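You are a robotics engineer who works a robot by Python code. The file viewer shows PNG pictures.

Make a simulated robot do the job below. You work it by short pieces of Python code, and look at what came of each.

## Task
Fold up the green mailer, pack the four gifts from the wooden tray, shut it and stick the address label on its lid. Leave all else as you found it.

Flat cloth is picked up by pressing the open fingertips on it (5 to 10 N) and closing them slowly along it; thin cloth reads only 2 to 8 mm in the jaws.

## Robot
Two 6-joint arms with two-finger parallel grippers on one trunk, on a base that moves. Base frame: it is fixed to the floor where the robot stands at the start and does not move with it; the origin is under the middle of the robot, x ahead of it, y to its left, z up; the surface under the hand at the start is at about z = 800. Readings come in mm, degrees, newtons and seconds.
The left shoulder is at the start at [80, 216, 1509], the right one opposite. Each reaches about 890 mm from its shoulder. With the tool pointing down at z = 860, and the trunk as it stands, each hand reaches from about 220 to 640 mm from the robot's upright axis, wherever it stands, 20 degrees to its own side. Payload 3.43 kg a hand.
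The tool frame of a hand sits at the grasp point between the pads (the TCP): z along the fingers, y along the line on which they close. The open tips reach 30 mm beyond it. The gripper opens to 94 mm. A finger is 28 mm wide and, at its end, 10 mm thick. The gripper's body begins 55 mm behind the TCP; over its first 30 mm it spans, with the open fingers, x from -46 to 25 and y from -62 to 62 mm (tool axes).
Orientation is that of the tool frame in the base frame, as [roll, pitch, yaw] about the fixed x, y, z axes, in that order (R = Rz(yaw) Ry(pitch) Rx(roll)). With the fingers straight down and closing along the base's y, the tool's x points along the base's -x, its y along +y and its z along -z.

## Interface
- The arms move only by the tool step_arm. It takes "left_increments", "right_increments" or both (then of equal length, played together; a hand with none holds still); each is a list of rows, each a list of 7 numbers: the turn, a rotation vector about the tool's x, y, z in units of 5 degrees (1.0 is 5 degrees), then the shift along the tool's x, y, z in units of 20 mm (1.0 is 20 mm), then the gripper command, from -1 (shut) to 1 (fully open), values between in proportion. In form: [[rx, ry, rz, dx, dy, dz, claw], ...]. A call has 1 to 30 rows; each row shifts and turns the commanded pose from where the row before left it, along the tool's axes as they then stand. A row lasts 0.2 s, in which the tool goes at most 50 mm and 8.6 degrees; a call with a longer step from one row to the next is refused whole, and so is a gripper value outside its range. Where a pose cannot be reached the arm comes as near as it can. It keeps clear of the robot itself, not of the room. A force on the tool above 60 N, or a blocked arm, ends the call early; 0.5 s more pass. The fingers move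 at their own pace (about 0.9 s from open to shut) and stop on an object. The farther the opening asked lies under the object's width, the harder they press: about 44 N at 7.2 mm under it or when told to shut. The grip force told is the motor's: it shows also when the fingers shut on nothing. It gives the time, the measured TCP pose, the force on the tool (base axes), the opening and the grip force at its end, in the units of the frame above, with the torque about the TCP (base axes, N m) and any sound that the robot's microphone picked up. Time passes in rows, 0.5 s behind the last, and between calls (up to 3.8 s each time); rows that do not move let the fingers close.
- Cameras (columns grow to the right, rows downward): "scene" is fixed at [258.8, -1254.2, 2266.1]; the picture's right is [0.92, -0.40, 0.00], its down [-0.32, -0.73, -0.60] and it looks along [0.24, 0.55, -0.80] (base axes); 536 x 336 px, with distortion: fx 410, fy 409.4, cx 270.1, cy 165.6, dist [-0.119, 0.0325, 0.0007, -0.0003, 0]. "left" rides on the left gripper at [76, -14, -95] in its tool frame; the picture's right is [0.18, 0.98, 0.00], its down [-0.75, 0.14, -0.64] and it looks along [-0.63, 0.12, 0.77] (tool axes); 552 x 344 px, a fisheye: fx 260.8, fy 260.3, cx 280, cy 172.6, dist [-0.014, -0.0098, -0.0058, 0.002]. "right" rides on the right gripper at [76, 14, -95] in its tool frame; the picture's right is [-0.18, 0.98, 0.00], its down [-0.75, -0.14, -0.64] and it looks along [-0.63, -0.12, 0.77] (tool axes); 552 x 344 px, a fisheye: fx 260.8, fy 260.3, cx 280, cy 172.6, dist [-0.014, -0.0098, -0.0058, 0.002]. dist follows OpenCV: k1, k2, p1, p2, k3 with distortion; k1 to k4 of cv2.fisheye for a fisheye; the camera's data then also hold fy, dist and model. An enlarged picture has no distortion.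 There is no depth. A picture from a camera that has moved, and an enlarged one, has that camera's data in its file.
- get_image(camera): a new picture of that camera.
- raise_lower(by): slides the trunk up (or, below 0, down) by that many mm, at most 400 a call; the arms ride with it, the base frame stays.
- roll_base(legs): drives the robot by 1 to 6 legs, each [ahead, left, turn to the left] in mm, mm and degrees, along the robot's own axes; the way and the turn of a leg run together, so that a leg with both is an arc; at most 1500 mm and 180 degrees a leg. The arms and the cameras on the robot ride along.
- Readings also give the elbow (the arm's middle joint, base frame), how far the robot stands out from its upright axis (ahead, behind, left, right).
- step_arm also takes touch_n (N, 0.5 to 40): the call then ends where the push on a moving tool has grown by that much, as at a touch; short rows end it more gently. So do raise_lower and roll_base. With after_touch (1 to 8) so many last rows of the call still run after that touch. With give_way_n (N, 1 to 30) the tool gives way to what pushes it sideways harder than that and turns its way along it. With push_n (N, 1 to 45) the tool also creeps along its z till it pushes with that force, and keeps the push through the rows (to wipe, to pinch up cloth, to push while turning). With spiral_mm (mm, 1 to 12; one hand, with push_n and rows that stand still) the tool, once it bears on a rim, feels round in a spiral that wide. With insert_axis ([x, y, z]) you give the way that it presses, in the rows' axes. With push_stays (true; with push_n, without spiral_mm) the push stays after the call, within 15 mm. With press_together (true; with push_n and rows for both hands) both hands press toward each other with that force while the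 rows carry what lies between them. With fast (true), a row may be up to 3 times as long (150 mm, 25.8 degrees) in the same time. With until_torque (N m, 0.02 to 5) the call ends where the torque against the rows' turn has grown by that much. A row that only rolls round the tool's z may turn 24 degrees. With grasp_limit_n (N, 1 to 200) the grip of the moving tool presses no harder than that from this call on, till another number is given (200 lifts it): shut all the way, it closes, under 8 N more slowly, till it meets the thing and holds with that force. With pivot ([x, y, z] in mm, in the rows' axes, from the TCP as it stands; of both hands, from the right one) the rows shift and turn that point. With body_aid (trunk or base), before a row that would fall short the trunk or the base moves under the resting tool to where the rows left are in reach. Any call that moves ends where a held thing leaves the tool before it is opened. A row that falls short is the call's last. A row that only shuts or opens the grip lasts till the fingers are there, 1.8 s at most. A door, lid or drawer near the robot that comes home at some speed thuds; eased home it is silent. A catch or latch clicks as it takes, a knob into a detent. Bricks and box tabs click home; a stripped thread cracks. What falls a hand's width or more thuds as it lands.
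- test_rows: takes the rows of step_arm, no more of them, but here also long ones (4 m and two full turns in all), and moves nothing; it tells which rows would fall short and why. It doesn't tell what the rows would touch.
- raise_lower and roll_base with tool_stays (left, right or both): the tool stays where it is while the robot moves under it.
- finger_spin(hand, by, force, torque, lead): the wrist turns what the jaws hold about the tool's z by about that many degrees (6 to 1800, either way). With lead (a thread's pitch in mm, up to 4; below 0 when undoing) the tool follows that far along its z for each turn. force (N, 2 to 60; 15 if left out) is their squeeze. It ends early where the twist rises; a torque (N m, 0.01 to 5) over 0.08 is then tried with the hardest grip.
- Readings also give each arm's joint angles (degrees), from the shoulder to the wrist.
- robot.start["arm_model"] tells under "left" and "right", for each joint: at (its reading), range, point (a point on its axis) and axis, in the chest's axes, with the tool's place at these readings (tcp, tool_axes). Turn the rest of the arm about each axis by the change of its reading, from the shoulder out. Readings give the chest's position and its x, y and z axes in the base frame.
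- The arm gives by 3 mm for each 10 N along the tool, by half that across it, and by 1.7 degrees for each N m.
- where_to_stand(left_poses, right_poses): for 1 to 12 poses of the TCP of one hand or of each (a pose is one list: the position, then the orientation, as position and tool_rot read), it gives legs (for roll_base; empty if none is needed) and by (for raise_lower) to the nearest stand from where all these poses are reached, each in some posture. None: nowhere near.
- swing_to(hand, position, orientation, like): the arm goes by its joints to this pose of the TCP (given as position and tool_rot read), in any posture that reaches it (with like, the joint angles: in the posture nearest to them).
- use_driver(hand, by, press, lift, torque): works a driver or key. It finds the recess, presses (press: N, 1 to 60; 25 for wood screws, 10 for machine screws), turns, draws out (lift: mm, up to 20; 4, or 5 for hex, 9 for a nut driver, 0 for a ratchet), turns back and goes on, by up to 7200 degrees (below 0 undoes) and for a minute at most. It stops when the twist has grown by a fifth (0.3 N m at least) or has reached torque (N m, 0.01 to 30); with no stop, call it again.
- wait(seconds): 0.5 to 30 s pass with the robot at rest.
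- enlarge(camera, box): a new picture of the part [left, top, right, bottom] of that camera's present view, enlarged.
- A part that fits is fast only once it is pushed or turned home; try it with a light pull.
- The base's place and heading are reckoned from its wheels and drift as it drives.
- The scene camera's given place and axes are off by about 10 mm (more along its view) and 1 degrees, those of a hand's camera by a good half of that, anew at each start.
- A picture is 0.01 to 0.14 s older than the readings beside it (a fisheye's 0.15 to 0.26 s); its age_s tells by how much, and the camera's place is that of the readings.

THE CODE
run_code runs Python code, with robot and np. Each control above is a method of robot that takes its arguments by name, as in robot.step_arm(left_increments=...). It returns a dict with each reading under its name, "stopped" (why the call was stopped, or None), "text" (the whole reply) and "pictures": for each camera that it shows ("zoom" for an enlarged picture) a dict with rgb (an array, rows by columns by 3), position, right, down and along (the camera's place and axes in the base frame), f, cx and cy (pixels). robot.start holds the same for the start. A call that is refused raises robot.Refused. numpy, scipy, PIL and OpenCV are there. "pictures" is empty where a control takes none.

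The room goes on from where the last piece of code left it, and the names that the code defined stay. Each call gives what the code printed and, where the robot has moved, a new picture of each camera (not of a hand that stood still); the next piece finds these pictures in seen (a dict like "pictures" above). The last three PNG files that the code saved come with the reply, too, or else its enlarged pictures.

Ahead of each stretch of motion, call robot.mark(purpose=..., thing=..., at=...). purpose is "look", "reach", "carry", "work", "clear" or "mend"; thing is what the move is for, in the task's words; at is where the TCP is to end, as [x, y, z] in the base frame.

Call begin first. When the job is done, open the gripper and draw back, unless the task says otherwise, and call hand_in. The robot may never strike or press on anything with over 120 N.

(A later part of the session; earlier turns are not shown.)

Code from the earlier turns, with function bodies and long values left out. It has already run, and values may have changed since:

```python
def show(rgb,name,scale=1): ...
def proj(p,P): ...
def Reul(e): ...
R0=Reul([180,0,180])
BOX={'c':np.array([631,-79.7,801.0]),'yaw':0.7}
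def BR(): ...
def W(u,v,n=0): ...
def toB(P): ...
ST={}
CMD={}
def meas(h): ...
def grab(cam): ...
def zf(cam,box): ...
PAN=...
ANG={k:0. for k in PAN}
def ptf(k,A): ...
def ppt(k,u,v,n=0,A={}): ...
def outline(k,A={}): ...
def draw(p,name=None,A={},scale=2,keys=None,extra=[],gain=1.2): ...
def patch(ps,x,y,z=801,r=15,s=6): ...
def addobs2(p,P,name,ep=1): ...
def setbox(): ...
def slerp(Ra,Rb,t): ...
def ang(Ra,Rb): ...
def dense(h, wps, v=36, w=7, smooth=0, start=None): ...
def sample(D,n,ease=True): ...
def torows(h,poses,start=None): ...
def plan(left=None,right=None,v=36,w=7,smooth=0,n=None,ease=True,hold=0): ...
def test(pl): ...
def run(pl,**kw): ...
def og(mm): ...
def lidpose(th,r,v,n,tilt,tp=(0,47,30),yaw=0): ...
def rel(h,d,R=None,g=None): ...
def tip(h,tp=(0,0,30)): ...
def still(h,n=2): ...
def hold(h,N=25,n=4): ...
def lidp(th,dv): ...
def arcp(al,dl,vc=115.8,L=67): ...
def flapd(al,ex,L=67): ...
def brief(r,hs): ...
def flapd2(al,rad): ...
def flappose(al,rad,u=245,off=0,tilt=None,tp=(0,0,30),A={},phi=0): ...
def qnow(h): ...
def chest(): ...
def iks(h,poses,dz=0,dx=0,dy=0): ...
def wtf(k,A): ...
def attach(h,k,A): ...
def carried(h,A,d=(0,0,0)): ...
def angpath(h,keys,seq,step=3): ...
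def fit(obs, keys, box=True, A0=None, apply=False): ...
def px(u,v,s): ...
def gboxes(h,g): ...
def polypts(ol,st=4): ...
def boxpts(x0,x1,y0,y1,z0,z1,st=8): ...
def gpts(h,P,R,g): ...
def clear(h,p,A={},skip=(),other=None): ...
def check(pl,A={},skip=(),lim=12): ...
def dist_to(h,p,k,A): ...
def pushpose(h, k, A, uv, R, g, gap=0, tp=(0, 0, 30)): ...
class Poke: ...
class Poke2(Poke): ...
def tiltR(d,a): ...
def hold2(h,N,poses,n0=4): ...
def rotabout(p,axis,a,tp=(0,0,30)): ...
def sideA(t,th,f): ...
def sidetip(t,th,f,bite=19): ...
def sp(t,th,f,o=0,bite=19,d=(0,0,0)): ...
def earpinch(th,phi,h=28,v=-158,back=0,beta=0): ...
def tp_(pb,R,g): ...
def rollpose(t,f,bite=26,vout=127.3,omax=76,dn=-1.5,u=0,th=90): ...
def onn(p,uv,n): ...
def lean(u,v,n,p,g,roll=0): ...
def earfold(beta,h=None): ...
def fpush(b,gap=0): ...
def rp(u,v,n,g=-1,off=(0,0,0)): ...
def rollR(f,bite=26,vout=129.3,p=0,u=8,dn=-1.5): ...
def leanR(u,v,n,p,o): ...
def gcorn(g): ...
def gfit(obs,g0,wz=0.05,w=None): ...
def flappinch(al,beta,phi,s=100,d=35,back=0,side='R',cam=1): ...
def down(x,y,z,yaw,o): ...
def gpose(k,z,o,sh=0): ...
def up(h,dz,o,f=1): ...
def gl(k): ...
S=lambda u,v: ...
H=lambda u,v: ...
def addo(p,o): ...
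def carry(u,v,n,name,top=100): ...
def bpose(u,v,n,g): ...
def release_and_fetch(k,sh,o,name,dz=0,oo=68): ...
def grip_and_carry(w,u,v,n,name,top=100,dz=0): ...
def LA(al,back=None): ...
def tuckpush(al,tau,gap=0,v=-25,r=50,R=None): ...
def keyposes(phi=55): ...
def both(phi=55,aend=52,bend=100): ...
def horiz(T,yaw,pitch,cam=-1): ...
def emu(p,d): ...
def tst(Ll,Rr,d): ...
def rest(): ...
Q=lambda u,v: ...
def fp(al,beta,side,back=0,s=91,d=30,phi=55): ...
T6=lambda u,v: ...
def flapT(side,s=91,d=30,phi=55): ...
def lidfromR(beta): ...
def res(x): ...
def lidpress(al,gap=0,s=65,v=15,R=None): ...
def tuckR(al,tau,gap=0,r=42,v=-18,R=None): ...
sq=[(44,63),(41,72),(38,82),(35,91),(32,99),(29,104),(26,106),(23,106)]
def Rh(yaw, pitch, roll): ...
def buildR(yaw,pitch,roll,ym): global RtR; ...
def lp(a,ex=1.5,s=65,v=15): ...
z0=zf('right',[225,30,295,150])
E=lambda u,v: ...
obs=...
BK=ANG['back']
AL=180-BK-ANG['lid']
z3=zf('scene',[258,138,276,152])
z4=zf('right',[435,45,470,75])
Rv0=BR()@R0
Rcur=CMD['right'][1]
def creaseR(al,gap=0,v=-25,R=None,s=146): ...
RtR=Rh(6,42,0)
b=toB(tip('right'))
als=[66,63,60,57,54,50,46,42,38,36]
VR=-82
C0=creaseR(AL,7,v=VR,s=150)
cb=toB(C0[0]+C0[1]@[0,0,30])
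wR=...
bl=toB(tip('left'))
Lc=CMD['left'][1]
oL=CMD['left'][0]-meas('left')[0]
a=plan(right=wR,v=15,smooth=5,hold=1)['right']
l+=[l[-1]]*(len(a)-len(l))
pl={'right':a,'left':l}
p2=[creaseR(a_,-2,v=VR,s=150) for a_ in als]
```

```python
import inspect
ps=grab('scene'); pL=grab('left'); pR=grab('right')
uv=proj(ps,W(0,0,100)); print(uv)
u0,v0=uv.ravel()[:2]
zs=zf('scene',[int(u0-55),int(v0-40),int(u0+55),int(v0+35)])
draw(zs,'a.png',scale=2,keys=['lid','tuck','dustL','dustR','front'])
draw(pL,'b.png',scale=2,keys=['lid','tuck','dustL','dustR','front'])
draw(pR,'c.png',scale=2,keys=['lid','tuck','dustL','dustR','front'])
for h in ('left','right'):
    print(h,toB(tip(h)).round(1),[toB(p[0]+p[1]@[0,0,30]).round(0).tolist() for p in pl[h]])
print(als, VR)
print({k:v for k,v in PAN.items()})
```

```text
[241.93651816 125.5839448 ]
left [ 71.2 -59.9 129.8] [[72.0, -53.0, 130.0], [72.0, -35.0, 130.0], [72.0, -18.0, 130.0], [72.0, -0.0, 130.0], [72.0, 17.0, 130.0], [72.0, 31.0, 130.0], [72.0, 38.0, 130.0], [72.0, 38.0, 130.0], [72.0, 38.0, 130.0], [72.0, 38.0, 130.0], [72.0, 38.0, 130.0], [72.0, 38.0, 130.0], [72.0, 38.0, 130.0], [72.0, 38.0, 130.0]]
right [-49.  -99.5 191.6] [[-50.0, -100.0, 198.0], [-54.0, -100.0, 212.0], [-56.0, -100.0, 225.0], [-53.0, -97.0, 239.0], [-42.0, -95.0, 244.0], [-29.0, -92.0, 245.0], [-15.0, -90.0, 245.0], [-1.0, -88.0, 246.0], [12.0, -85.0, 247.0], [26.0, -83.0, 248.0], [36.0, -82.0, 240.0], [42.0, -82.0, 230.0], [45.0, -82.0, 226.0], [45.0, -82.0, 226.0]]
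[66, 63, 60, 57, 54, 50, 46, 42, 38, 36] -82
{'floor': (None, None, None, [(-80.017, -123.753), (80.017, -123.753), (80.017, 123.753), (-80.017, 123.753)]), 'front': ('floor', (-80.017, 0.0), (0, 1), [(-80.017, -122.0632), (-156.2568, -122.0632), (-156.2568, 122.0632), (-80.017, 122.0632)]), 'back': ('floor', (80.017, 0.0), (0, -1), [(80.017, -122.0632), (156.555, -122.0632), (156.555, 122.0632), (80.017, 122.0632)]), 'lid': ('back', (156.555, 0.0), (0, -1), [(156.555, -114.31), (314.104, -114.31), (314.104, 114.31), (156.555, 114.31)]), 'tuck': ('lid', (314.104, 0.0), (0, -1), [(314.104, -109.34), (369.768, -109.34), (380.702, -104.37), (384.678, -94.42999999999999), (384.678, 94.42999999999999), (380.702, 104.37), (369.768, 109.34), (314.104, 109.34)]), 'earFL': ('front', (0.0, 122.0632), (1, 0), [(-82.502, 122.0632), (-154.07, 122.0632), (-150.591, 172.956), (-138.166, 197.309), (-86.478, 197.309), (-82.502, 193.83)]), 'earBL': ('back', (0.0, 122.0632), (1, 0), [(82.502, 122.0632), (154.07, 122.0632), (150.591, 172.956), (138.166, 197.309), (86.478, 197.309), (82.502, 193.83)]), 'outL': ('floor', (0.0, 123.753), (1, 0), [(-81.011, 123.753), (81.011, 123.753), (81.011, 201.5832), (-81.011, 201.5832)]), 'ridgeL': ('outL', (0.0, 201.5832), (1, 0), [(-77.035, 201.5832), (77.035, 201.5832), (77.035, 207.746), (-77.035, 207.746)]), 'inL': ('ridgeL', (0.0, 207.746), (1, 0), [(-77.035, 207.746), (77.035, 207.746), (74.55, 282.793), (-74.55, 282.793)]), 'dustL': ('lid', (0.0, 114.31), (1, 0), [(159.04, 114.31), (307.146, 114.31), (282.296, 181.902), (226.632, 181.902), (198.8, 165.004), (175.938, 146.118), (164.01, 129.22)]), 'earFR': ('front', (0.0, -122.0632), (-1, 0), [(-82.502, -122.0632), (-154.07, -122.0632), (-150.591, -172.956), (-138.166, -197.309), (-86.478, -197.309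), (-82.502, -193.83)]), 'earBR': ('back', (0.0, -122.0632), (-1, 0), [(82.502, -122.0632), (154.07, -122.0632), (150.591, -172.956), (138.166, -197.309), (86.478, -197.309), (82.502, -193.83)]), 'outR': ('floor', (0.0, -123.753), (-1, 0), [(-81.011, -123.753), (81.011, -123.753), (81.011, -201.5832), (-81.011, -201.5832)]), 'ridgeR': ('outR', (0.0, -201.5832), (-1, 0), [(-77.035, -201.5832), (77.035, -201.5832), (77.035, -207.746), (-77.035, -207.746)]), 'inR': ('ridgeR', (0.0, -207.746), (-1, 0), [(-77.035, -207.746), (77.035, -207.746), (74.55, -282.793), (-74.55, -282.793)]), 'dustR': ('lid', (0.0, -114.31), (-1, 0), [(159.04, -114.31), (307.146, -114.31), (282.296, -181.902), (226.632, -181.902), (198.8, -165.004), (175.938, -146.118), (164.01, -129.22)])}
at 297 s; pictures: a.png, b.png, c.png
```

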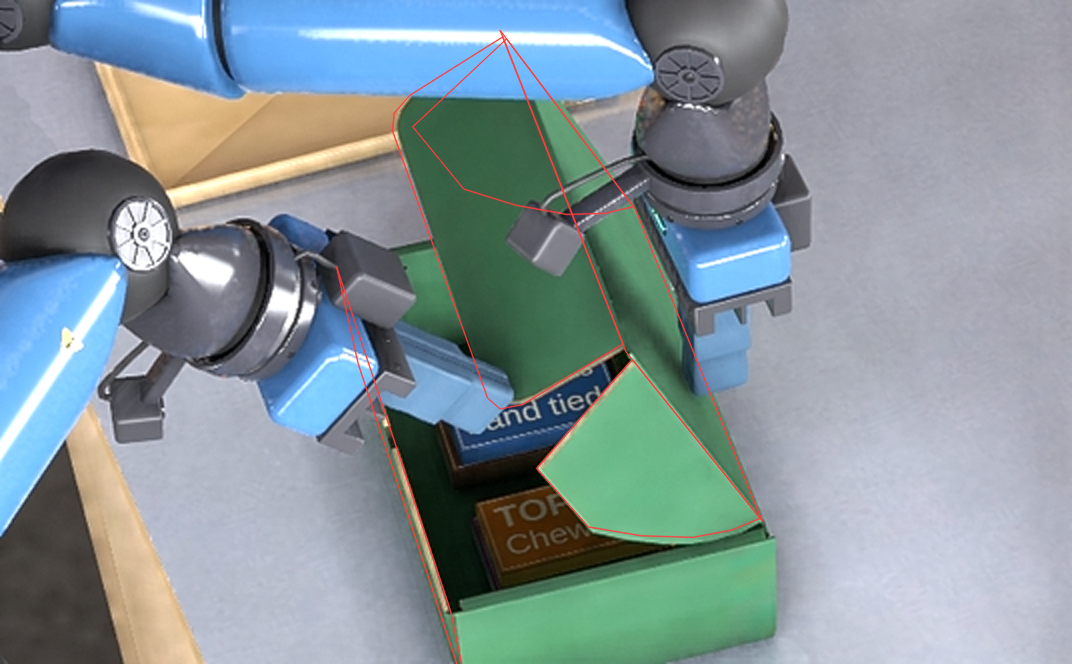

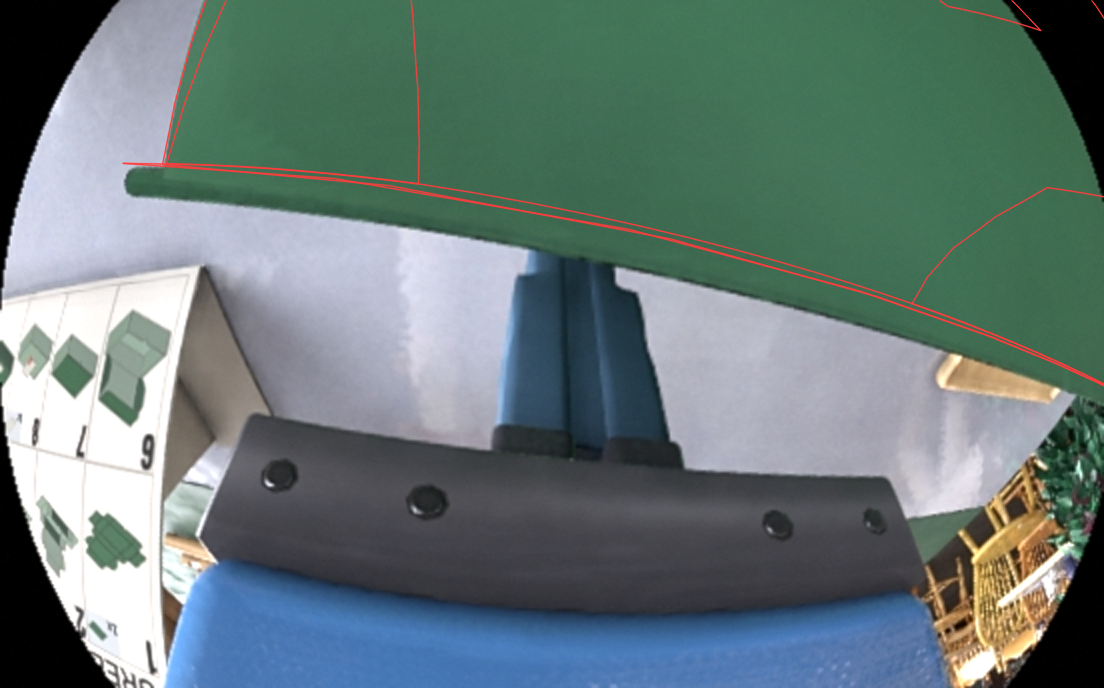

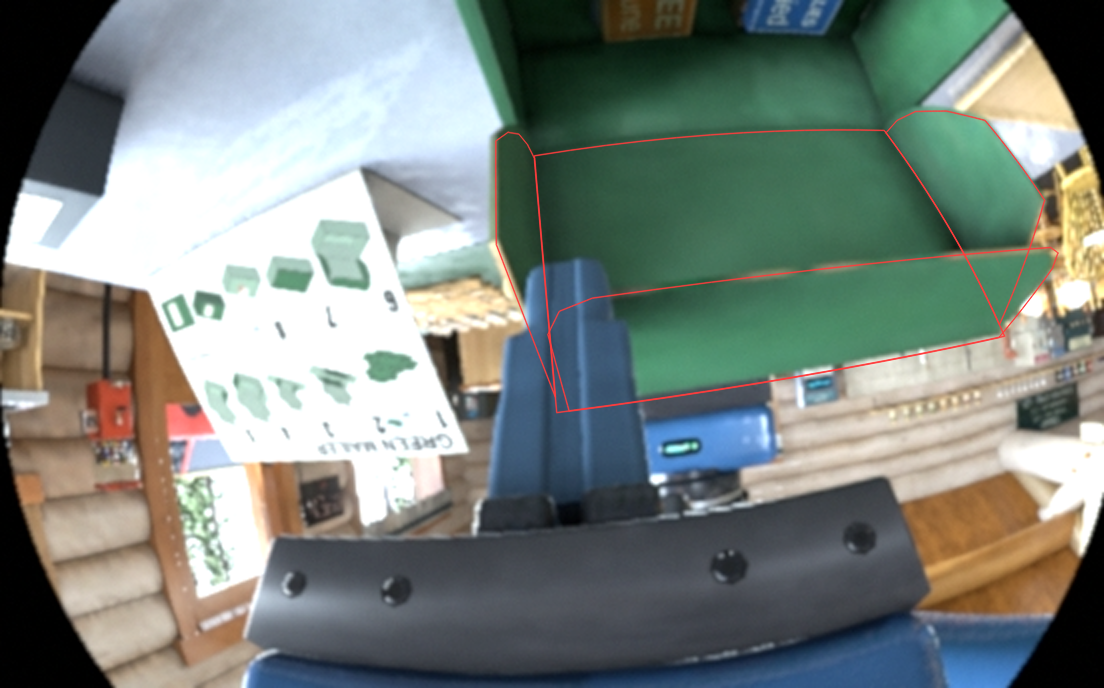

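```python
check(pl,skip=('tuck',)); test(pl)
robot.mark(purpose='mend',thing='lid of the green mailer',at=pl['right'][-1][0].round(0).tolist())
r=run(pl)
ps=grab('scene')
zs=zf('scene',[int(u0-55),int(v0-40),int(u0+55),int(v0+35)])
draw(zs,'a.png',scale=2,keys=['lid','tuck','dustL','dustR','front'])
for h in ('left','right'): print(h,toB(tip(h)).round(1))
```

```text
right 14 rows; near: {'lid': (7.0, 'tip', 12)}
left 14 rows; near: {'lid': (0.6, 'tip', 0)}
14 rows: every row is in reach
t 300.9 stopped: None []
   left P [706.3 -13.5 963.3] c-m [ 0.1 -0.  -1. ] 0.3 F [-0.2, 0.9, 0.7] T [0.03, 0.02, -0.01] open 0.2 34.2 q [-10, 13, 0, 86, 0, -99, 17]
   right P [ 644.4 -130.4 1049. ] c-m [-0.9  0.2 -0.6] 0.2 F [-0.3, 1.0, 0.5] T [0.01, 0.01, 0.0] open 0.0 34.1 q [-40, -7, 0, 112, -25, -64, 33]
left [ 72.2  38.5 130.8]
right [ 45.6 -82.1 226.4]
at 301 s; pictures: scene, right, left, a.png
```

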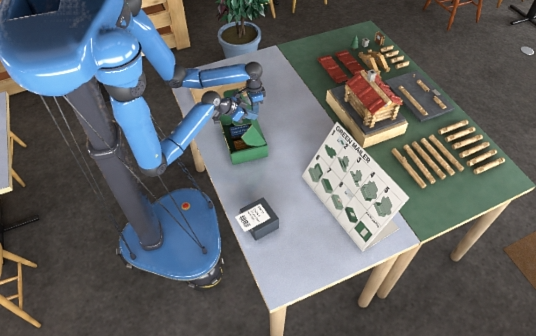

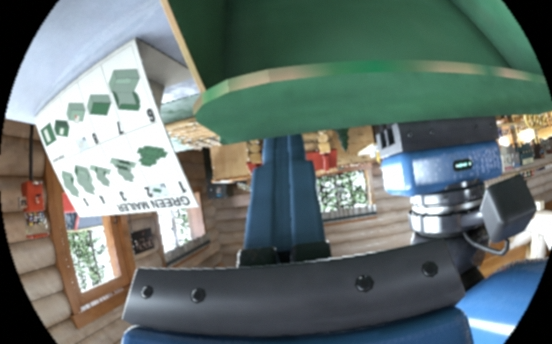

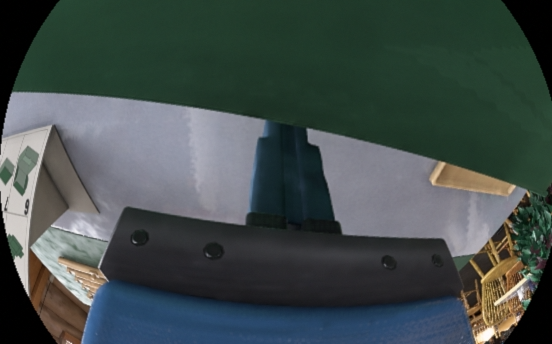

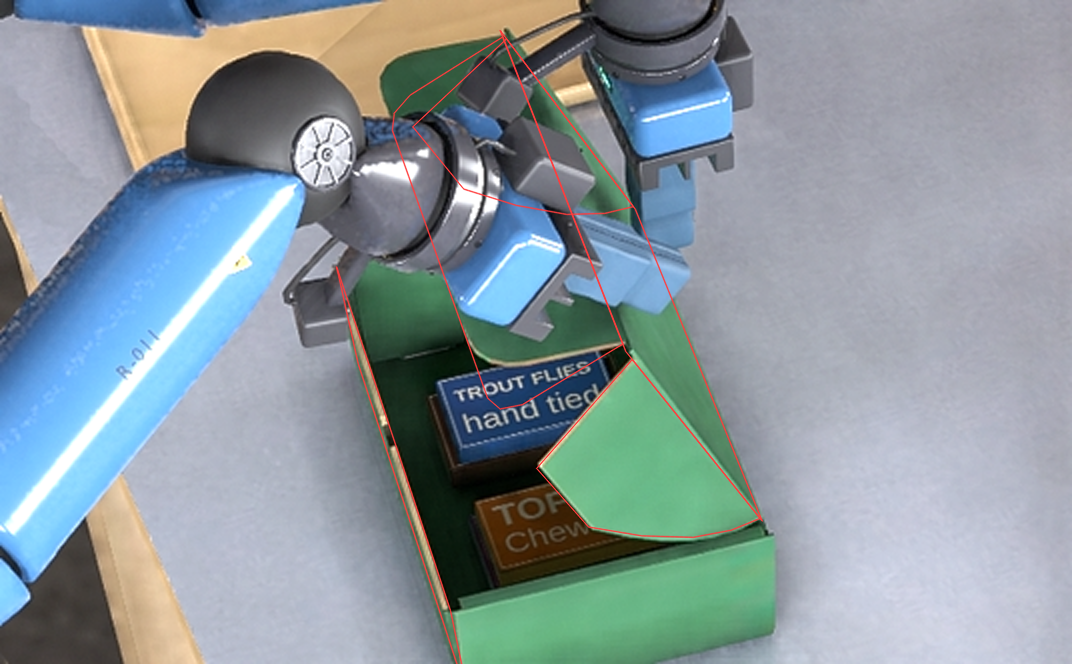

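```python
ANG['tuck']=66
p2=[creaseR(a_,-2,v=VR,s=150) for a_ in als]
for a_,p in zip(als,p2):
    A=LA(a_); 
    print(a_,toB(p[0]+p[1]@[0,0,30]).round(0),clear('right',p,A)[:5])
print(Reul(ST['right_tool_rot']).round(2)); print(RtR.round(2))
pl=plan(right=p2,v=14,smooth=0); test(pl)
```

```text
66 [ 37. -82. 221.] [(-1.4, 'lid', 'tip'), (-1.2, 'tuck', 'tip'), (18.0, 'dustR', 'finger'), (33.2, 'hand', 'rail'), (131.5, 'ridgeR', 'tip')]
63 [ 29. -82. 218.] [(-1.5, 'lid', 'tip'), (-1.1, 'tuck', 'tip'), (18.8, 'dustR', 'finger'), (32.6, 'hand', 'rail'), (128.8, 'ridgeR', 'tip')]
60 [ 21. -82. 215.] [(-1.5, 'lid', 'tip'), (-1.0, 'tuck', 'tip'), (19.2, 'dustR', 'tip'), (32.6, 'hand', 'rail'), (125.7, 'ridgeR', 'tip')]
57 [ 13. -82. 211.] [(-1.5, 'lid', 'tip'), (-1.0, 'tuck', 'tip'), (19.2, 'dustR', 'tip'), (33.9, 'hand', 'rail'), (122.2, 'ridgeR', 'tip')]
54 [  6. -82. 207.] [(-1.4, 'lid', 'tip'), (-0.9, 'tuck', 'tip'), (19.2, 'dustR', 'tip'), (37.1, 'hand', 'rail'), (118.4, 'ridgeR', 'tip')]
50 [ -4. -82. 201.] [(-1.5, 'lid', 'tip'), (-0.8, 'tuck', 'tip'), (19.2, 'dustR', 'tip'), (42.7, 'hand', 'rail'), (112.6, 'ridgeR', 'tip')]
46 [-13. -82. 195.] [(-1.5, 'lid', 'tip'), (-0.8, 'tuck', 'tip'), (19.2, 'dustR', 'tip'), (49.4, 'hand', 'rail'), (106.2, 'ridgeR', 'tip')]
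42 [-22. -82. 188.] [(-1.4, 'lid', 'tip'), (-0.7, 'tuck', 'tip'), (19.3, 'dustR', 'tip'), (56.0, 'hand', 'rail'), (99.4, 'ridgeR', 'tip')]
38 [-30. -82. 180.] [(-1.5, 'lid', 'tip'), (-0.4, 'tuck', 'tip'), (19.3, 'dustR', 'tip'), (62.5, 'hand', 'rail'), (92.1, 'ridgeR', 'tip')]
36 [-33. -82. 176.] [(-1.5, 'lid', 'tip'), (-0.3, 'tuck', 'tip'), (19.4, 'dustR', 'tip'), (65.8, 'hand', 'rail'), (88.3, 'ridgeR', 'tip')]
[[-0.67  0.01  0.74]
 [ 0.01  1.   -0.  ]
 [-0.74  0.   -0.67]]
[[-0.67  0.    0.74]
 [ 0.    1.   -0.  ]
 [-0.74 -0.   -0.67]]
9 rows: every row is in reach
at 301 s; pictures: scene
```

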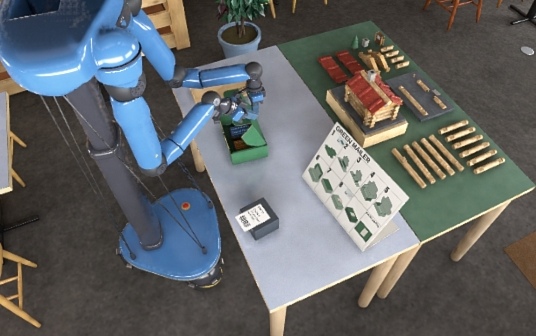

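```python
pl=plan(right=p2[:5]+[creaseR(52,-2,v=VR,s=150)],v=10,smooth=0)
robot.mark(purpose='work',thing='lid of the green mailer',at=p2[-1][0].round(0).tolist())
r=run(pl,touch_n=22)
zs=zf('scene',[int(u0-55),int(v0-40),int(u0+55),int(v0+35)])
draw(zs,'a.png',A=LA(52),scale=2,keys=['lid','tuck','dustL','dustR','front','outR'])
for h in ('left','right'): print(h,toB(tip(h)).round(1))
```

```text
t 303.3 stopped: None []
   left P [706.  -13.3 963.1] c-m [ 0.4 -0.2 -0.8] 0.3 F [-0.8, -0.2, -0.5] T [0.0, 0.02, -0.01] open 0.2 34.9 q [-10, 13, 0, 86, 0, -99, 17]
   right P [ 599.1 -126.2 1028.6] c-m [ 0.6  0.8 -1.7] 0.3 F [1.2, 0.6, 2.3] T [-0.02, 0.0, -0.01] open 0.0 34.2 q [-46, -13, 0, 114, -29, -62, 40]
left [ 71.9  38.7 130.6]
right [ 1.000e-01 -8.290e+01  2.061e+02]
at 303 s; pictures: scene, right, a.png
```

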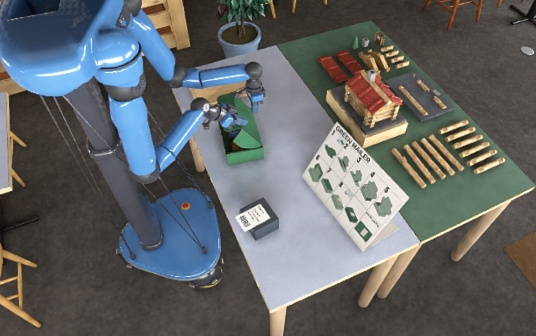

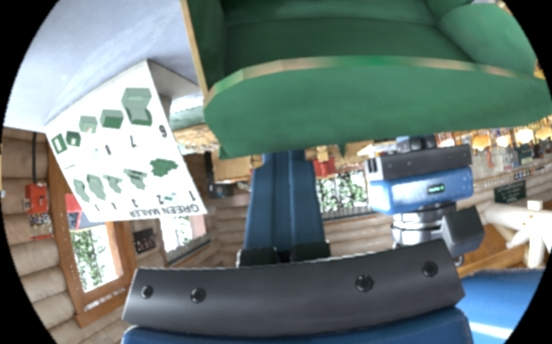

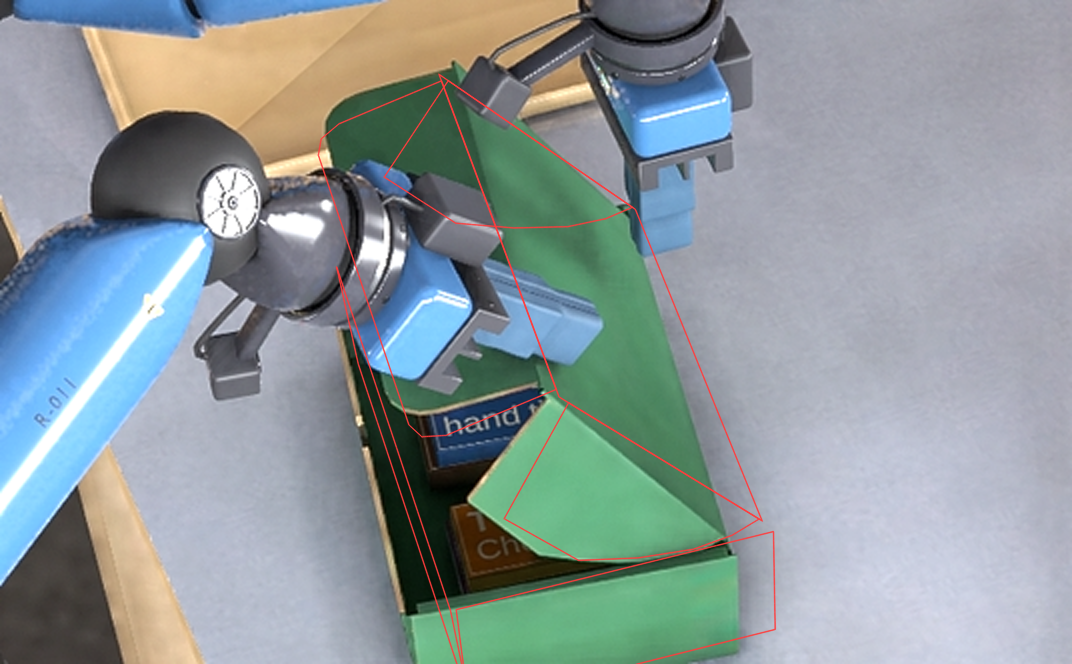

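```python
z1=zf('scene',[int(u0-20),int(v0-10),int(u0+35),int(v0+40)])
show(z1['rgb'],'a.png',2); print(z1['rgb'].shape)
pR=grab('right'); pL=grab('left')
show(np.clip(pR['rgb']*1.6,0,255).astype(np.uint8),'b.png',2); show(np.clip(pL['rgb']*1.6,0,255).astype(np.uint8),'c.png',2)
```

```text
(332, 536, 3)
at 303 s; pictures: a.png, b.png, c.png
```

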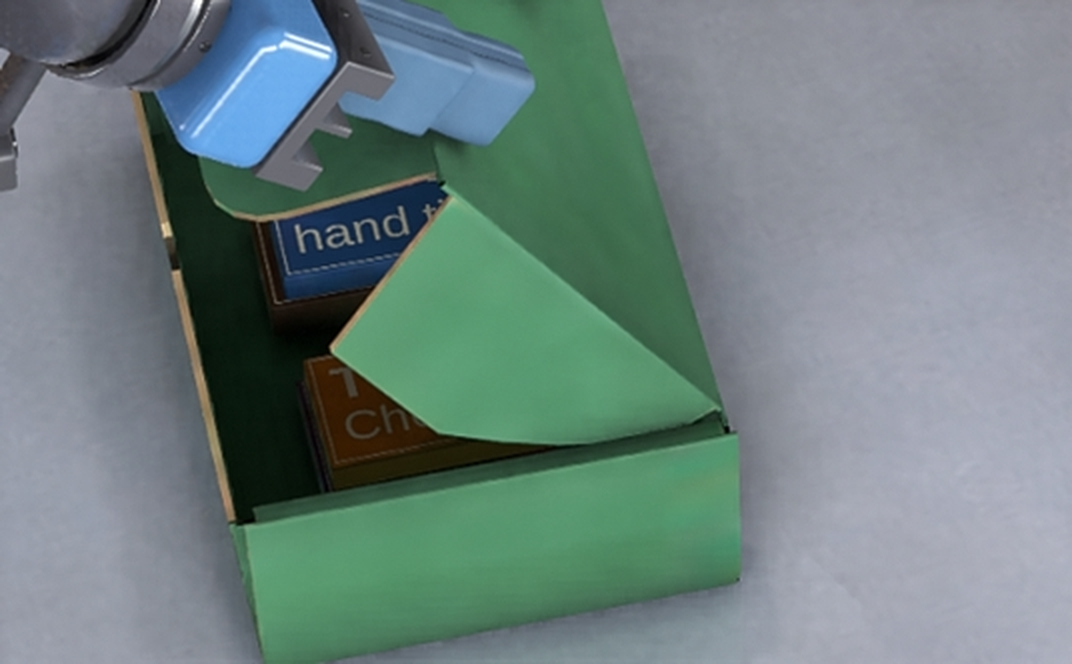

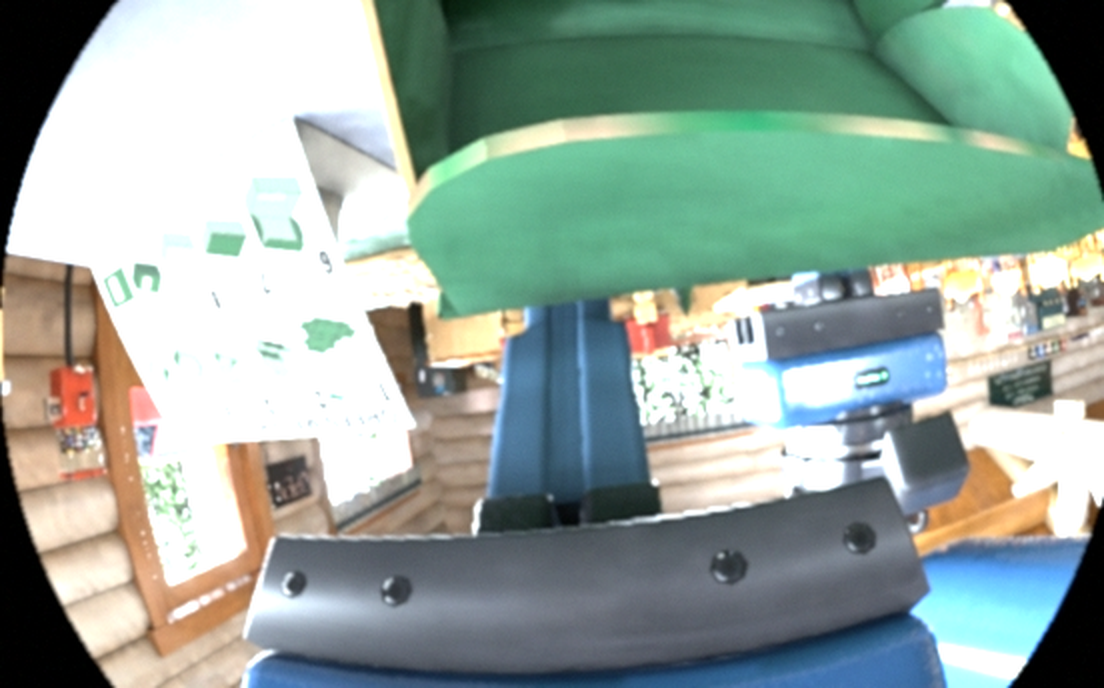

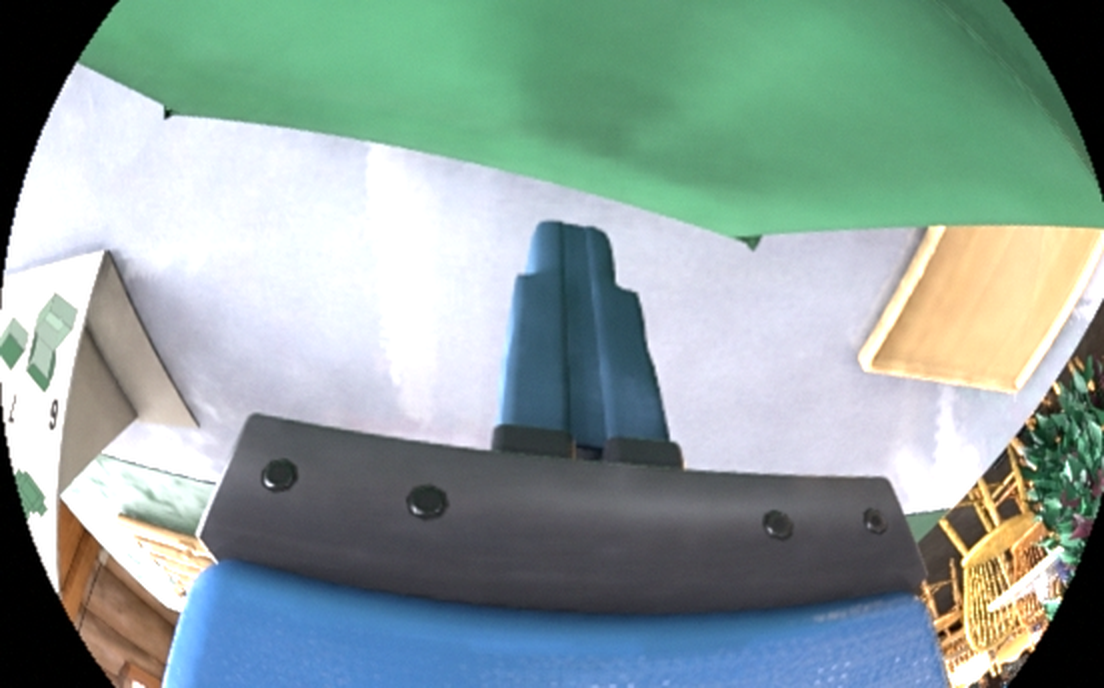

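```python
obs=[(z1,px(737,434,2),'outR',(81,-201.6,-1.3)),(z1,px(740,581,2),'outR',(81,-123.75,-1.3)),(z1,px(245,526,2),'outR',(-81,-201.6,-1.3)),
(z1,px(335,351,2),'dustR',(282.3,-181.9,-1.3)),(z1,px(440,433,2),'dustR',(226.6,-181.9,-1.3)),(z1,px(456,198,2),'dustR',(307.1,-114.3,-1.3)),
(z1,px(722,410,2),'lid',(156.6,-114.3,-1.3)),(zs,px(456,62,2),'lid',(314.1,114.3,-1.3)),(zs,px(630,207,2),'back',(156.555,122,-1.3)),
(z1,px(262,219,2),'tuck',(369.8,-109.3,-1.3)),(z1,px(435,174,2),'tuck',(314.1,-109.3,-1.3))]
A=fit(obs,['lid','back','dustR','tuck'],A0=LA(56),apply=True)
print('alpha',180-A['back']-A['lid'])
draw(zs,'a.png',scale=2,keys=['lid','tuck','dustL','dustR','front','outR'])
draw(pR,'b.png',scale=2,keys=['lid','tuck','dustL','dustR','inL','inR'],gain=1.4)
draw(pL,'c.png',scale=2,keys=['lid','tuck','back'],gain=1.4)
for h in ('left','right'): print(h,toB(tip(h)).round(1))
```

```text
box [617.1 -45.  802.5] -10.17 angles {'lid': 32.2, 'back': 90.7, 'dustR': 87.5, 'tuck': 64.7} res [0.6 0.3 0.2 1.1 1.  0.4 1.3 1.1 1.9 0.2 1.2]
alpha 57.13565574286453
left [ 81.9  46.9 130.6]
right [ 18.7 -79.3 206.1]
at 303 s; pictures: a.png, b.png, c.png
```

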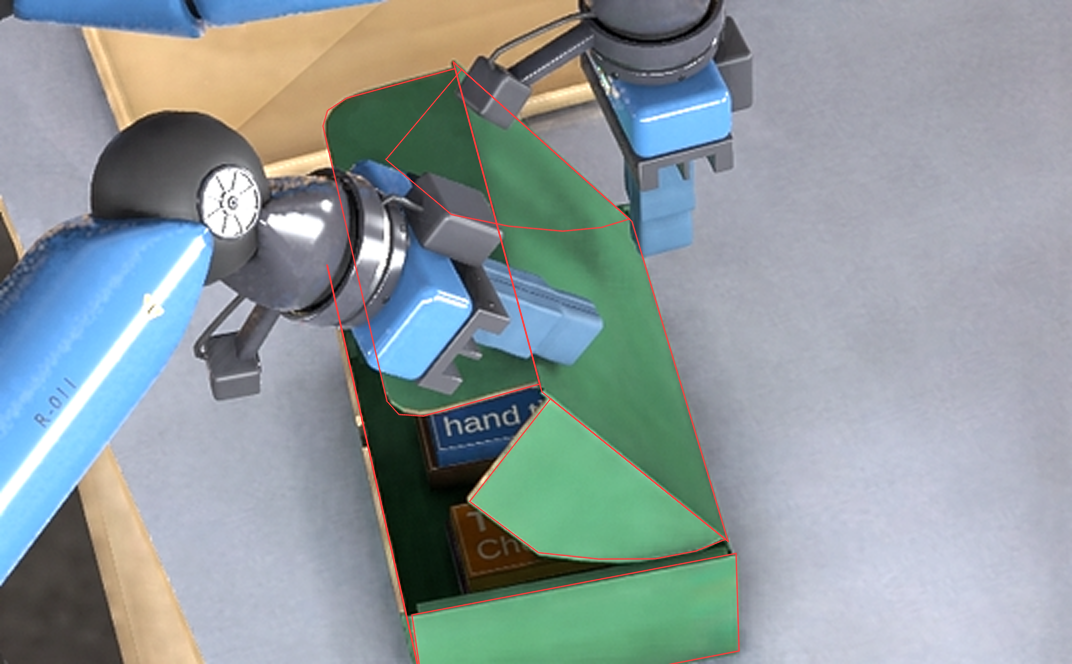

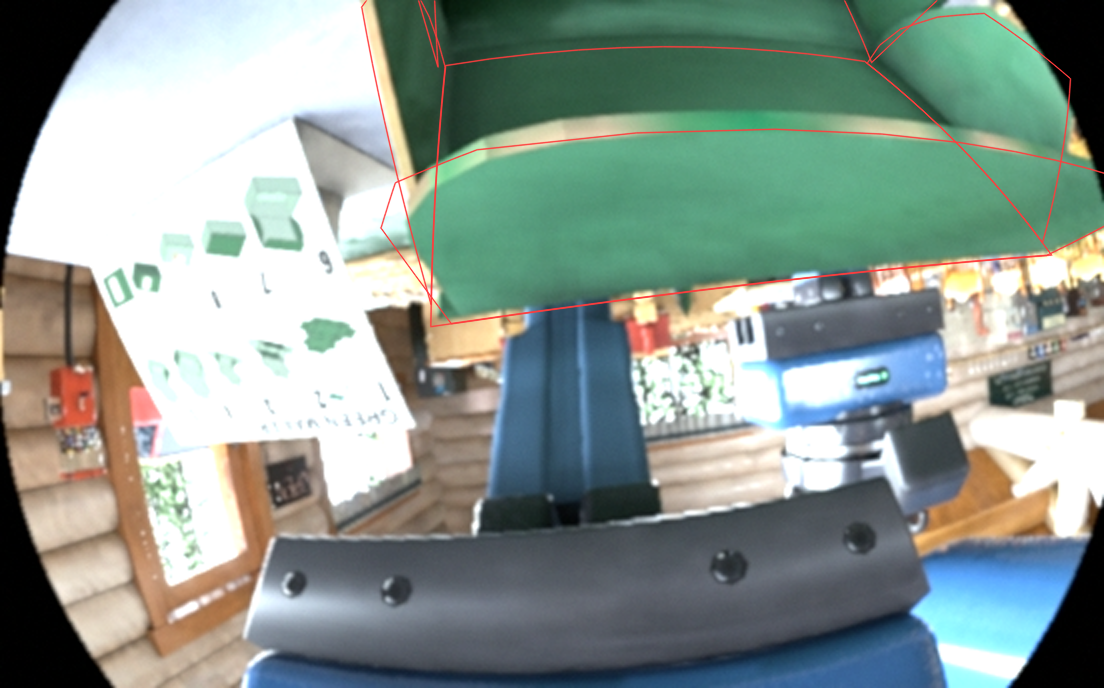

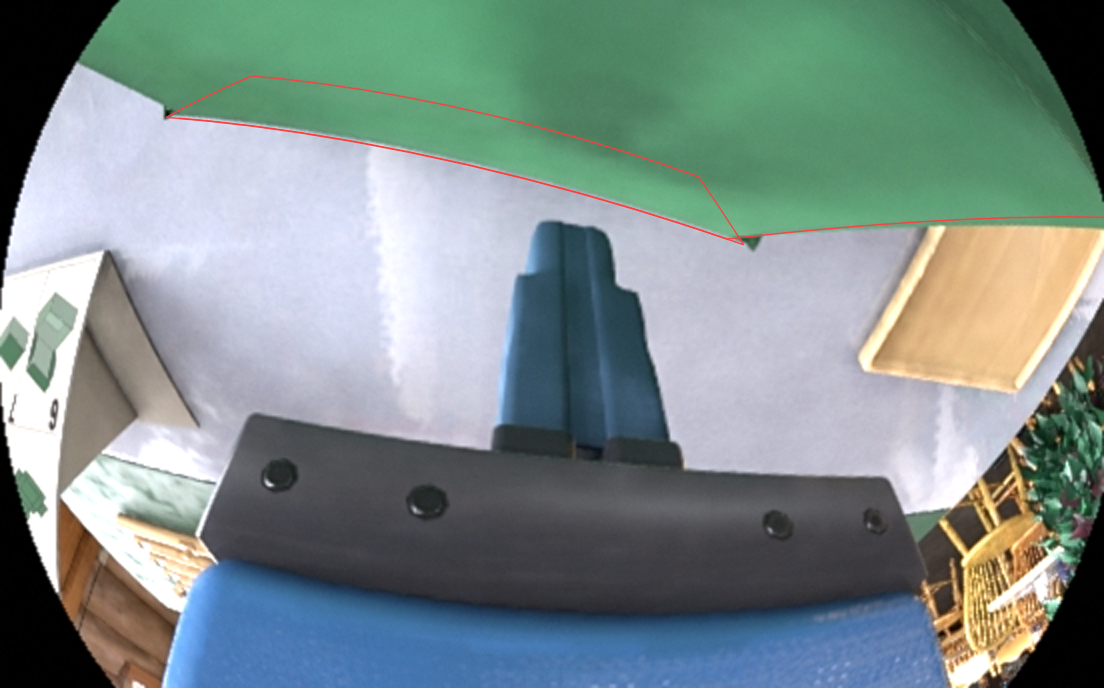

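```python
BK=90.7; AL=57.1; yb=BOX['yaw']; ANG['dustL']=87.5
def crease(al): 
    return toB(ppt('lid',314.1,0,-1.3,A=LA(al)))
def overcrease(al,pitch,d,v,dz=0,h='right',yaw=0):
    # finger's underside lies on the lid's crease, d mm from its tip
    R=Rh(yaw,pitch,0); c=crease(al); C=W(c[0],v,c[2])
    P=C+R[:,2]*d-R[:,0]*14-R[:,2]*30+[0,0,25]; 
    for _ in range(40):
        e=min(dist_to(h,(P,R,-1),k,LA(al)) for k in('lid','tuck'))
        if e<0.1: break
        P=P-[0,0,e]
    return (P+[0,0,dz],R,-1)
print(clear('right',meas('right')+(-1,),LA(AL))[:4])
seq=[(57,34,19),(56,25,18),(54,17,18),(50,15,19),(46,15,20),(42,15,21),(38,15,22),(34,15,23),(30,15,24)]
p2=[overcrease(a_,p_,d_,-79,-1.5) for a_,p_,d_ in seq]
for (a_,_,_),p in zip(seq,p2): print(a_,toB(p[0]+p[1]@[0,0,30]).round(0),clear('right',p,LA(a_))[:5])
pl=plan(right=p2,v=12,w=6); test(pl)
```

```text
[(-2.6, 'lid', 'tip'), (-2.2, 'tuck', 'tip'), (16.2, 'dustR', 'finger'), (40.7, 'hand', 'rail')]
57 [ 18. -79. 211.] [(-1.1, 'lid', 'tip'), (-0.9, 'tuck', 'tip'), (21.9, 'dustR', 'finger'), (34.6, 'hand', 'rail'), (121.2, 'ridgeR', 'tip')]
56 [ 14. -79. 213.] [(-1.3, 'lid', 'tip'), (-1.3, 'tuck', 'tip'), (22.1, 'dustR', 'finger'), (44.8, 'hand', 'rail'), (102.6, 'front', 'cam')]
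54 [  9. -79. 213.] [(-1.4, 'tuck', 'tip'), (-1.3, 'lid', 'tip'), (22.0, 'dustR', 'finger'), (55.9, 'hand', 'rail'), (84.2, 'front', 'cam')]
50 [  1. -79. 207.] [(-1.4, 'lid', 'tip'), (-1.4, 'tuck', 'tip'), (21.5, 'dustR', 'finger'), (64.6, 'hand', 'rail'), (78.5, 'front', 'cam')]
46 [ -6. -79. 199.] [(-1.4, 'lid', 'tip'), (-1.4, 'tuck', 'tip'), (21.1, 'dustR', 'finger'), (70.0, 'hand', 'finger'), (77.9, 'front', 'cam')]
42 [-13. -79. 191.] [(-1.4, 'lid', 'tip'), (-1.3, 'tuck', 'tip'), (20.8, 'dustR', 'finger'), (74.6, 'hand', 'finger'), (78.1, 'front', 'cam')]
38 [-19. -79. 182.] [(-1.4, 'lid', 'tip'), (-1.2, 'tuck', 'tip'), (20.4, 'dustR', 'finger'), (78.8, 'front', 'cam'), (80.4, 'hand', 'finger')]
34 [-25. -79. 173.] [(-1.2, 'lid', 'tip'), (-0.9, 'tuck', 'tip'), (20.1, 'dustR', 'finger'), (80.3, 'front', 'cam'), (83.5, 'ridgeR', 'tip')]
30 [-30. -79. 164.] [(-1.5, 'tuck', 'finger'), (-0.9, 'lid', 'tip'), (19.8, 'dustR', 'finger'), (74.8, 'ridgeR', 'tip'), (75.6, 'inR', 'tip')]
13 rows: right hand would fall short: row 8, 9, 10, 11, 12, 13 (row 8: the arm would meet the robot's body; short by 8.0 mm and 0.0 degrees; no clear posture reaches the last pose from here; it does with the base 0.0 mm ahead and 100.0 to the left; it does with the tool turned by [5.0, 10.0, 10.0] degrees about the base axes; with body_aid the robot looks for a place from which the rows are in reach)
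at 303 s; pictures: scene
```

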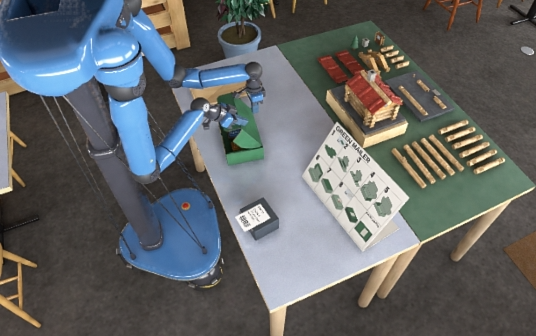

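```python
def overcrease(al,pitch,d,v,dz=0,yaw=0,h='right'):
    R=Rh(yaw,pitch,0); c=crease(al); C=W(c[0],v,c[2])
    P=C+R[:,2]*d-R[:,0]*14-R[:,2]*30+[0,0,25]; 
    for _ in range(40):
        e=min(dist_to(h,(P,R,-1),k,LA(al)) for k in('lid','tuck'))
        if e<0.1: break
        P=P-[0,0,e]
    return (P+[0,0,dz],R,-1)
for PT,YW in [(20,15),(20,25),(18,30),(25,20)]:
    seq=[(57,.35,19),(56,.7,18),(54,1,18),(50,1,19),(46,1,20),(42,1,21),(38,1,22),(34,1,23),(30,1,24)]
    p2=[overcrease(a_,42+(PT-42)*t_,d_,-79,-1.5,yaw=4+(YW-4)*t_) for a_,t_,d_ in seq]
    ext=[tuckR(a_,t_,0,r=42,v=-35,R=Rh(YW,PT+15,0)) for a_,t_ in [(30,70),(30,104),(23,105)]]
    pl=plan(right=p2+ext,v=24,w=7); print(PT,YW); test(pl)
```

```text
20 15
14 rows: right hand would fall short: row 9, 10, 11 (row 9: the arm would meet the robot's body; short by 20.0 mm and 4.0 degrees; no clear posture reaches the last pose from here; it does with the base 0.0 mm ahead and 100.0 to the left; it does with the tool turned by [5.0, 11.0, 9.0] degrees about the base axes; with body_aid the robot looks for a place from which the rows are in reach)
20 25
14 rows: right hand would fall short: row 10, 11 (row 10: the arm would meet the robot's body; short by 5.0 mm and 1.0 degrees; no clear posture reaches the last pose from here; it does with the base 0.0 mm ahead and 100.0 to the left; it does with the tool turned by [-4.0, 14.0, 0.0] degrees about the base axes; with body_aid the robot looks for a place from which the rows are in reach)
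18 30
15 rows: right hand would fall short: row 12 (row 12: the arm would meet the robot's body; short by 12.0 mm and 3.0 degrees; another posture of the arm reaches the last pose; with body_aid the robot looks for a place from which the rows are in reach)
25 20
13 rows: right hand would fall short: row 9, 10 (row 9: the arm would meet the robot's body; short by 11.0 mm and 2.0 degrees; no clear posture reaches the last pose from here; it does with the base 0.0 mm ahead and 100.0 to the left; it does with the tool turned by [-3.0, 15.0, 0.0] degrees about the base axes; with body_aid the robot looks for a place from which the rows are in reach)
at 303 s; pictures: scene
```

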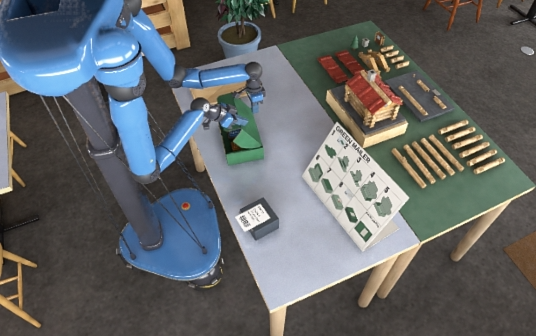

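```python
PT,YW=20,25
seq=[(57,.35,19),(56,.7,18),(54,1,18),(50,1,19),(46,1,20),(42,1,21),(38,1,22),(34,1,23),(30,1,24)]
p2=[overcrease(a_,42+(PT-42)*t_,d_,-79,-1.5,yaw=4+(YW-4)*t_) for a_,t_,d_ in seq]
for (a_,_,_),p in zip(seq,p2): print(a_,toB(p[0]+p[1]@[0,0,30]).round(0),clear('right',p,LA(a_))[:5])
test(plan(right=p2,v=12,w=6))
for yw,pt,v_ in [(25,45,-35),(15,50,-35),(15,55,-35),(25,45,-50),(5,55,-40),(15,50,-50)]:
    ext=[tuckR(a_,t_,0,r=42,v=v_,R=Rh(yw,pt,0)) for a_,t_ in [(30,70),(30,104),(23,105)]]
    print(yw,pt,v_); test(plan(right=p2+ext,v=24,w=7))
print(Rv0.round(2), meas('left')[1].round(2))
```

```text
57 [ 17. -74. 212.] [(-1.1, 'lid', 'tip'), (-0.9, 'tuck', 'tip'), (21.0, 'dustR', 'finger'), (46.9, 'hand', 'rail'), (123.1, 'front', 'cam')]
56 [ 13. -72. 214.] [(-1.3, 'lid', 'tip'), (-1.1, 'tuck', 'tip'), (20.3, 'dustR', 'finger'), (64.0, 'hand', 'finger'), (104.6, 'front', 'cam')]
54 [  7. -70. 214.] [(-1.3, 'lid', 'tip'), (-1.3, 'tuck', 'tip'), (19.4, 'dustR', 'finger'), (64.2, 'hand', 'tip'), (87.0, 'outR', 'cam')]
50 [ -1. -69. 207.] [(-1.4, 'lid', 'tip'), (-1.2, 'tuck', 'tip'), (19.3, 'dustR', 'finger'), (65.6, 'hand', 'tip'), (84.4, 'front', 'cam')]
46 [ -8. -69. 199.] [(-1.4, 'lid', 'tip'), (-1.1, 'tuck', 'tip'), (19.3, 'dustR', 'finger'), (67.4, 'hand', 'tip'), (82.1, 'front', 'cam')]
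42 [-15. -69. 191.] [(-1.4, 'lid', 'tip'), (-1.0, 'tuck', 'tip'), (19.2, 'dustR', 'finger'), (71.1, 'hand', 'tip'), (80.3, 'front', 'cam')]
38 [-21. -68. 182.] [(-1.4, 'lid', 'tip'), (-1.0, 'tuck', 'tip'), (19.2, 'dustR', 'finger'), (76.4, 'hand', 'tip'), (79.2, 'front', 'cam')]
34 [-27. -68. 173.] [(-1.4, 'lid', 'tip'), (-0.9, 'tuck', 'tip'), (19.1, 'dustR', 'finger'), (78.7, 'front', 'cam'), (80.8, 'earFR', 'cam')]
30 [-32. -67. 163.] [(-1.4, 'lid', 'tip'), (-0.8, 'tuck', 'tip'), (19.1, 'dustR', 'finger'), (78.6, 'ridgeR', 'tip'), (78.9, 'front', 'cam')]
12 rows: every row is in reach
25 45 -35
14 rows: right hand would fall short: row 11 (row 11: the arm would meet the robot's body; short by 3.0 mm and 1.0 degrees; another posture of the arm reaches the last pose; with body_aid the robot looks for a place from which the rows are in reach)
15 50 -35
15 rows: right hand would fall short: row 11, 12 (row 11: the arm would meet the robot's body; short by 6.0 mm and 3.0 degrees; no clear posture reaches the last pose from here; it does with the base 0.0 mm ahead and 100.0 to the left; it does with the tool turned by [-1.0, 15.0, 0.0] degrees about the base axes; with body_aid the robot looks for a place from which the rows are in reach)
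15 55 -35
16 rows: every row is in reach
25 45 -50
14 rows: every row is in reach
5 55 -40
16 rows: right hand would fall short: row 11, 12, 13 (row 11: the arm would meet the robot's body; short by 4.0 mm and 2.0 degrees; no clear posture reaches the last pose from here; it does with the base 0.0 mm ahead and 100.0 to the left; it does with the tool turned by [1.0, 15.0, 0.0] degrees about the base axes; with body_aid the robot looks for a place from which the rows are in reach)
15 50 -50
15 rows: right hand would fall short: row 12 (row 12: the arm would meet the robot's body; short by 9.0 mm and 5.0 degrees; another posture of the arm reaches the last pose; with body_aid the robot looks for a place from which the rows are in reach)
[[-0.99  0.11  0.  ]
 [ 0.11  0.99  0.  ]
 [ 0.    0.   -1.  ]] [[-1.    0.06 -0.  ]
 [ 0.06  1.    0.  ]
 [ 0.    0.   -1.  ]]
at 303 s; pictures: scene
```

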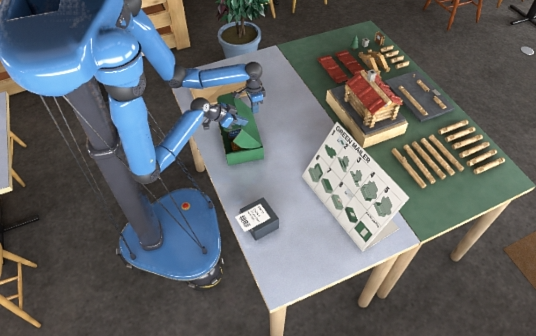

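```python
pl=plan(right=p2[:5],v=12,w=6)
robot.mark(purpose='work',thing='lid of the green mailer',at=p2[-1][0].round(0).tolist())
r=run(pl,touch_n=22)
zs=zf('scene',[int(u0-55),int(v0-40),int(u0+55),int(v0+35)])
draw(zs,'a.png',A=LA(46),scale=2,keys=['lid','tuck','dustL','dustR','front','outR'])
for h in ('left','right'): print(h,toB(tip(h)).round(1))
```

```text
t 305.9 stopped: None []
   left P [705.8 -13.4 963.3] c-m [ 0.6 -0.1 -1. ] 0.3 F [-0.6, 0.2, -0.3] T [-0.03, 0.01, 0.02] open 0.2 34.0 q [-10, 13, 0, 86, 0, -99, 17]
   right P [ 567.8 -118.1 1010.9] c-m [ 1.9 -0.6  0.7] 0.3 F [-1.7, -0.6, 3.5] T [0.05, 0.02, -0.03] open 0.0 34.0 q [-46, -24, 0, 107, -56, -24, 61]
left [ 81.7  46.8 130.8]
right [ -9.9 -68.9 198.2]
at 306 s; pictures: scene, right, a.png
```

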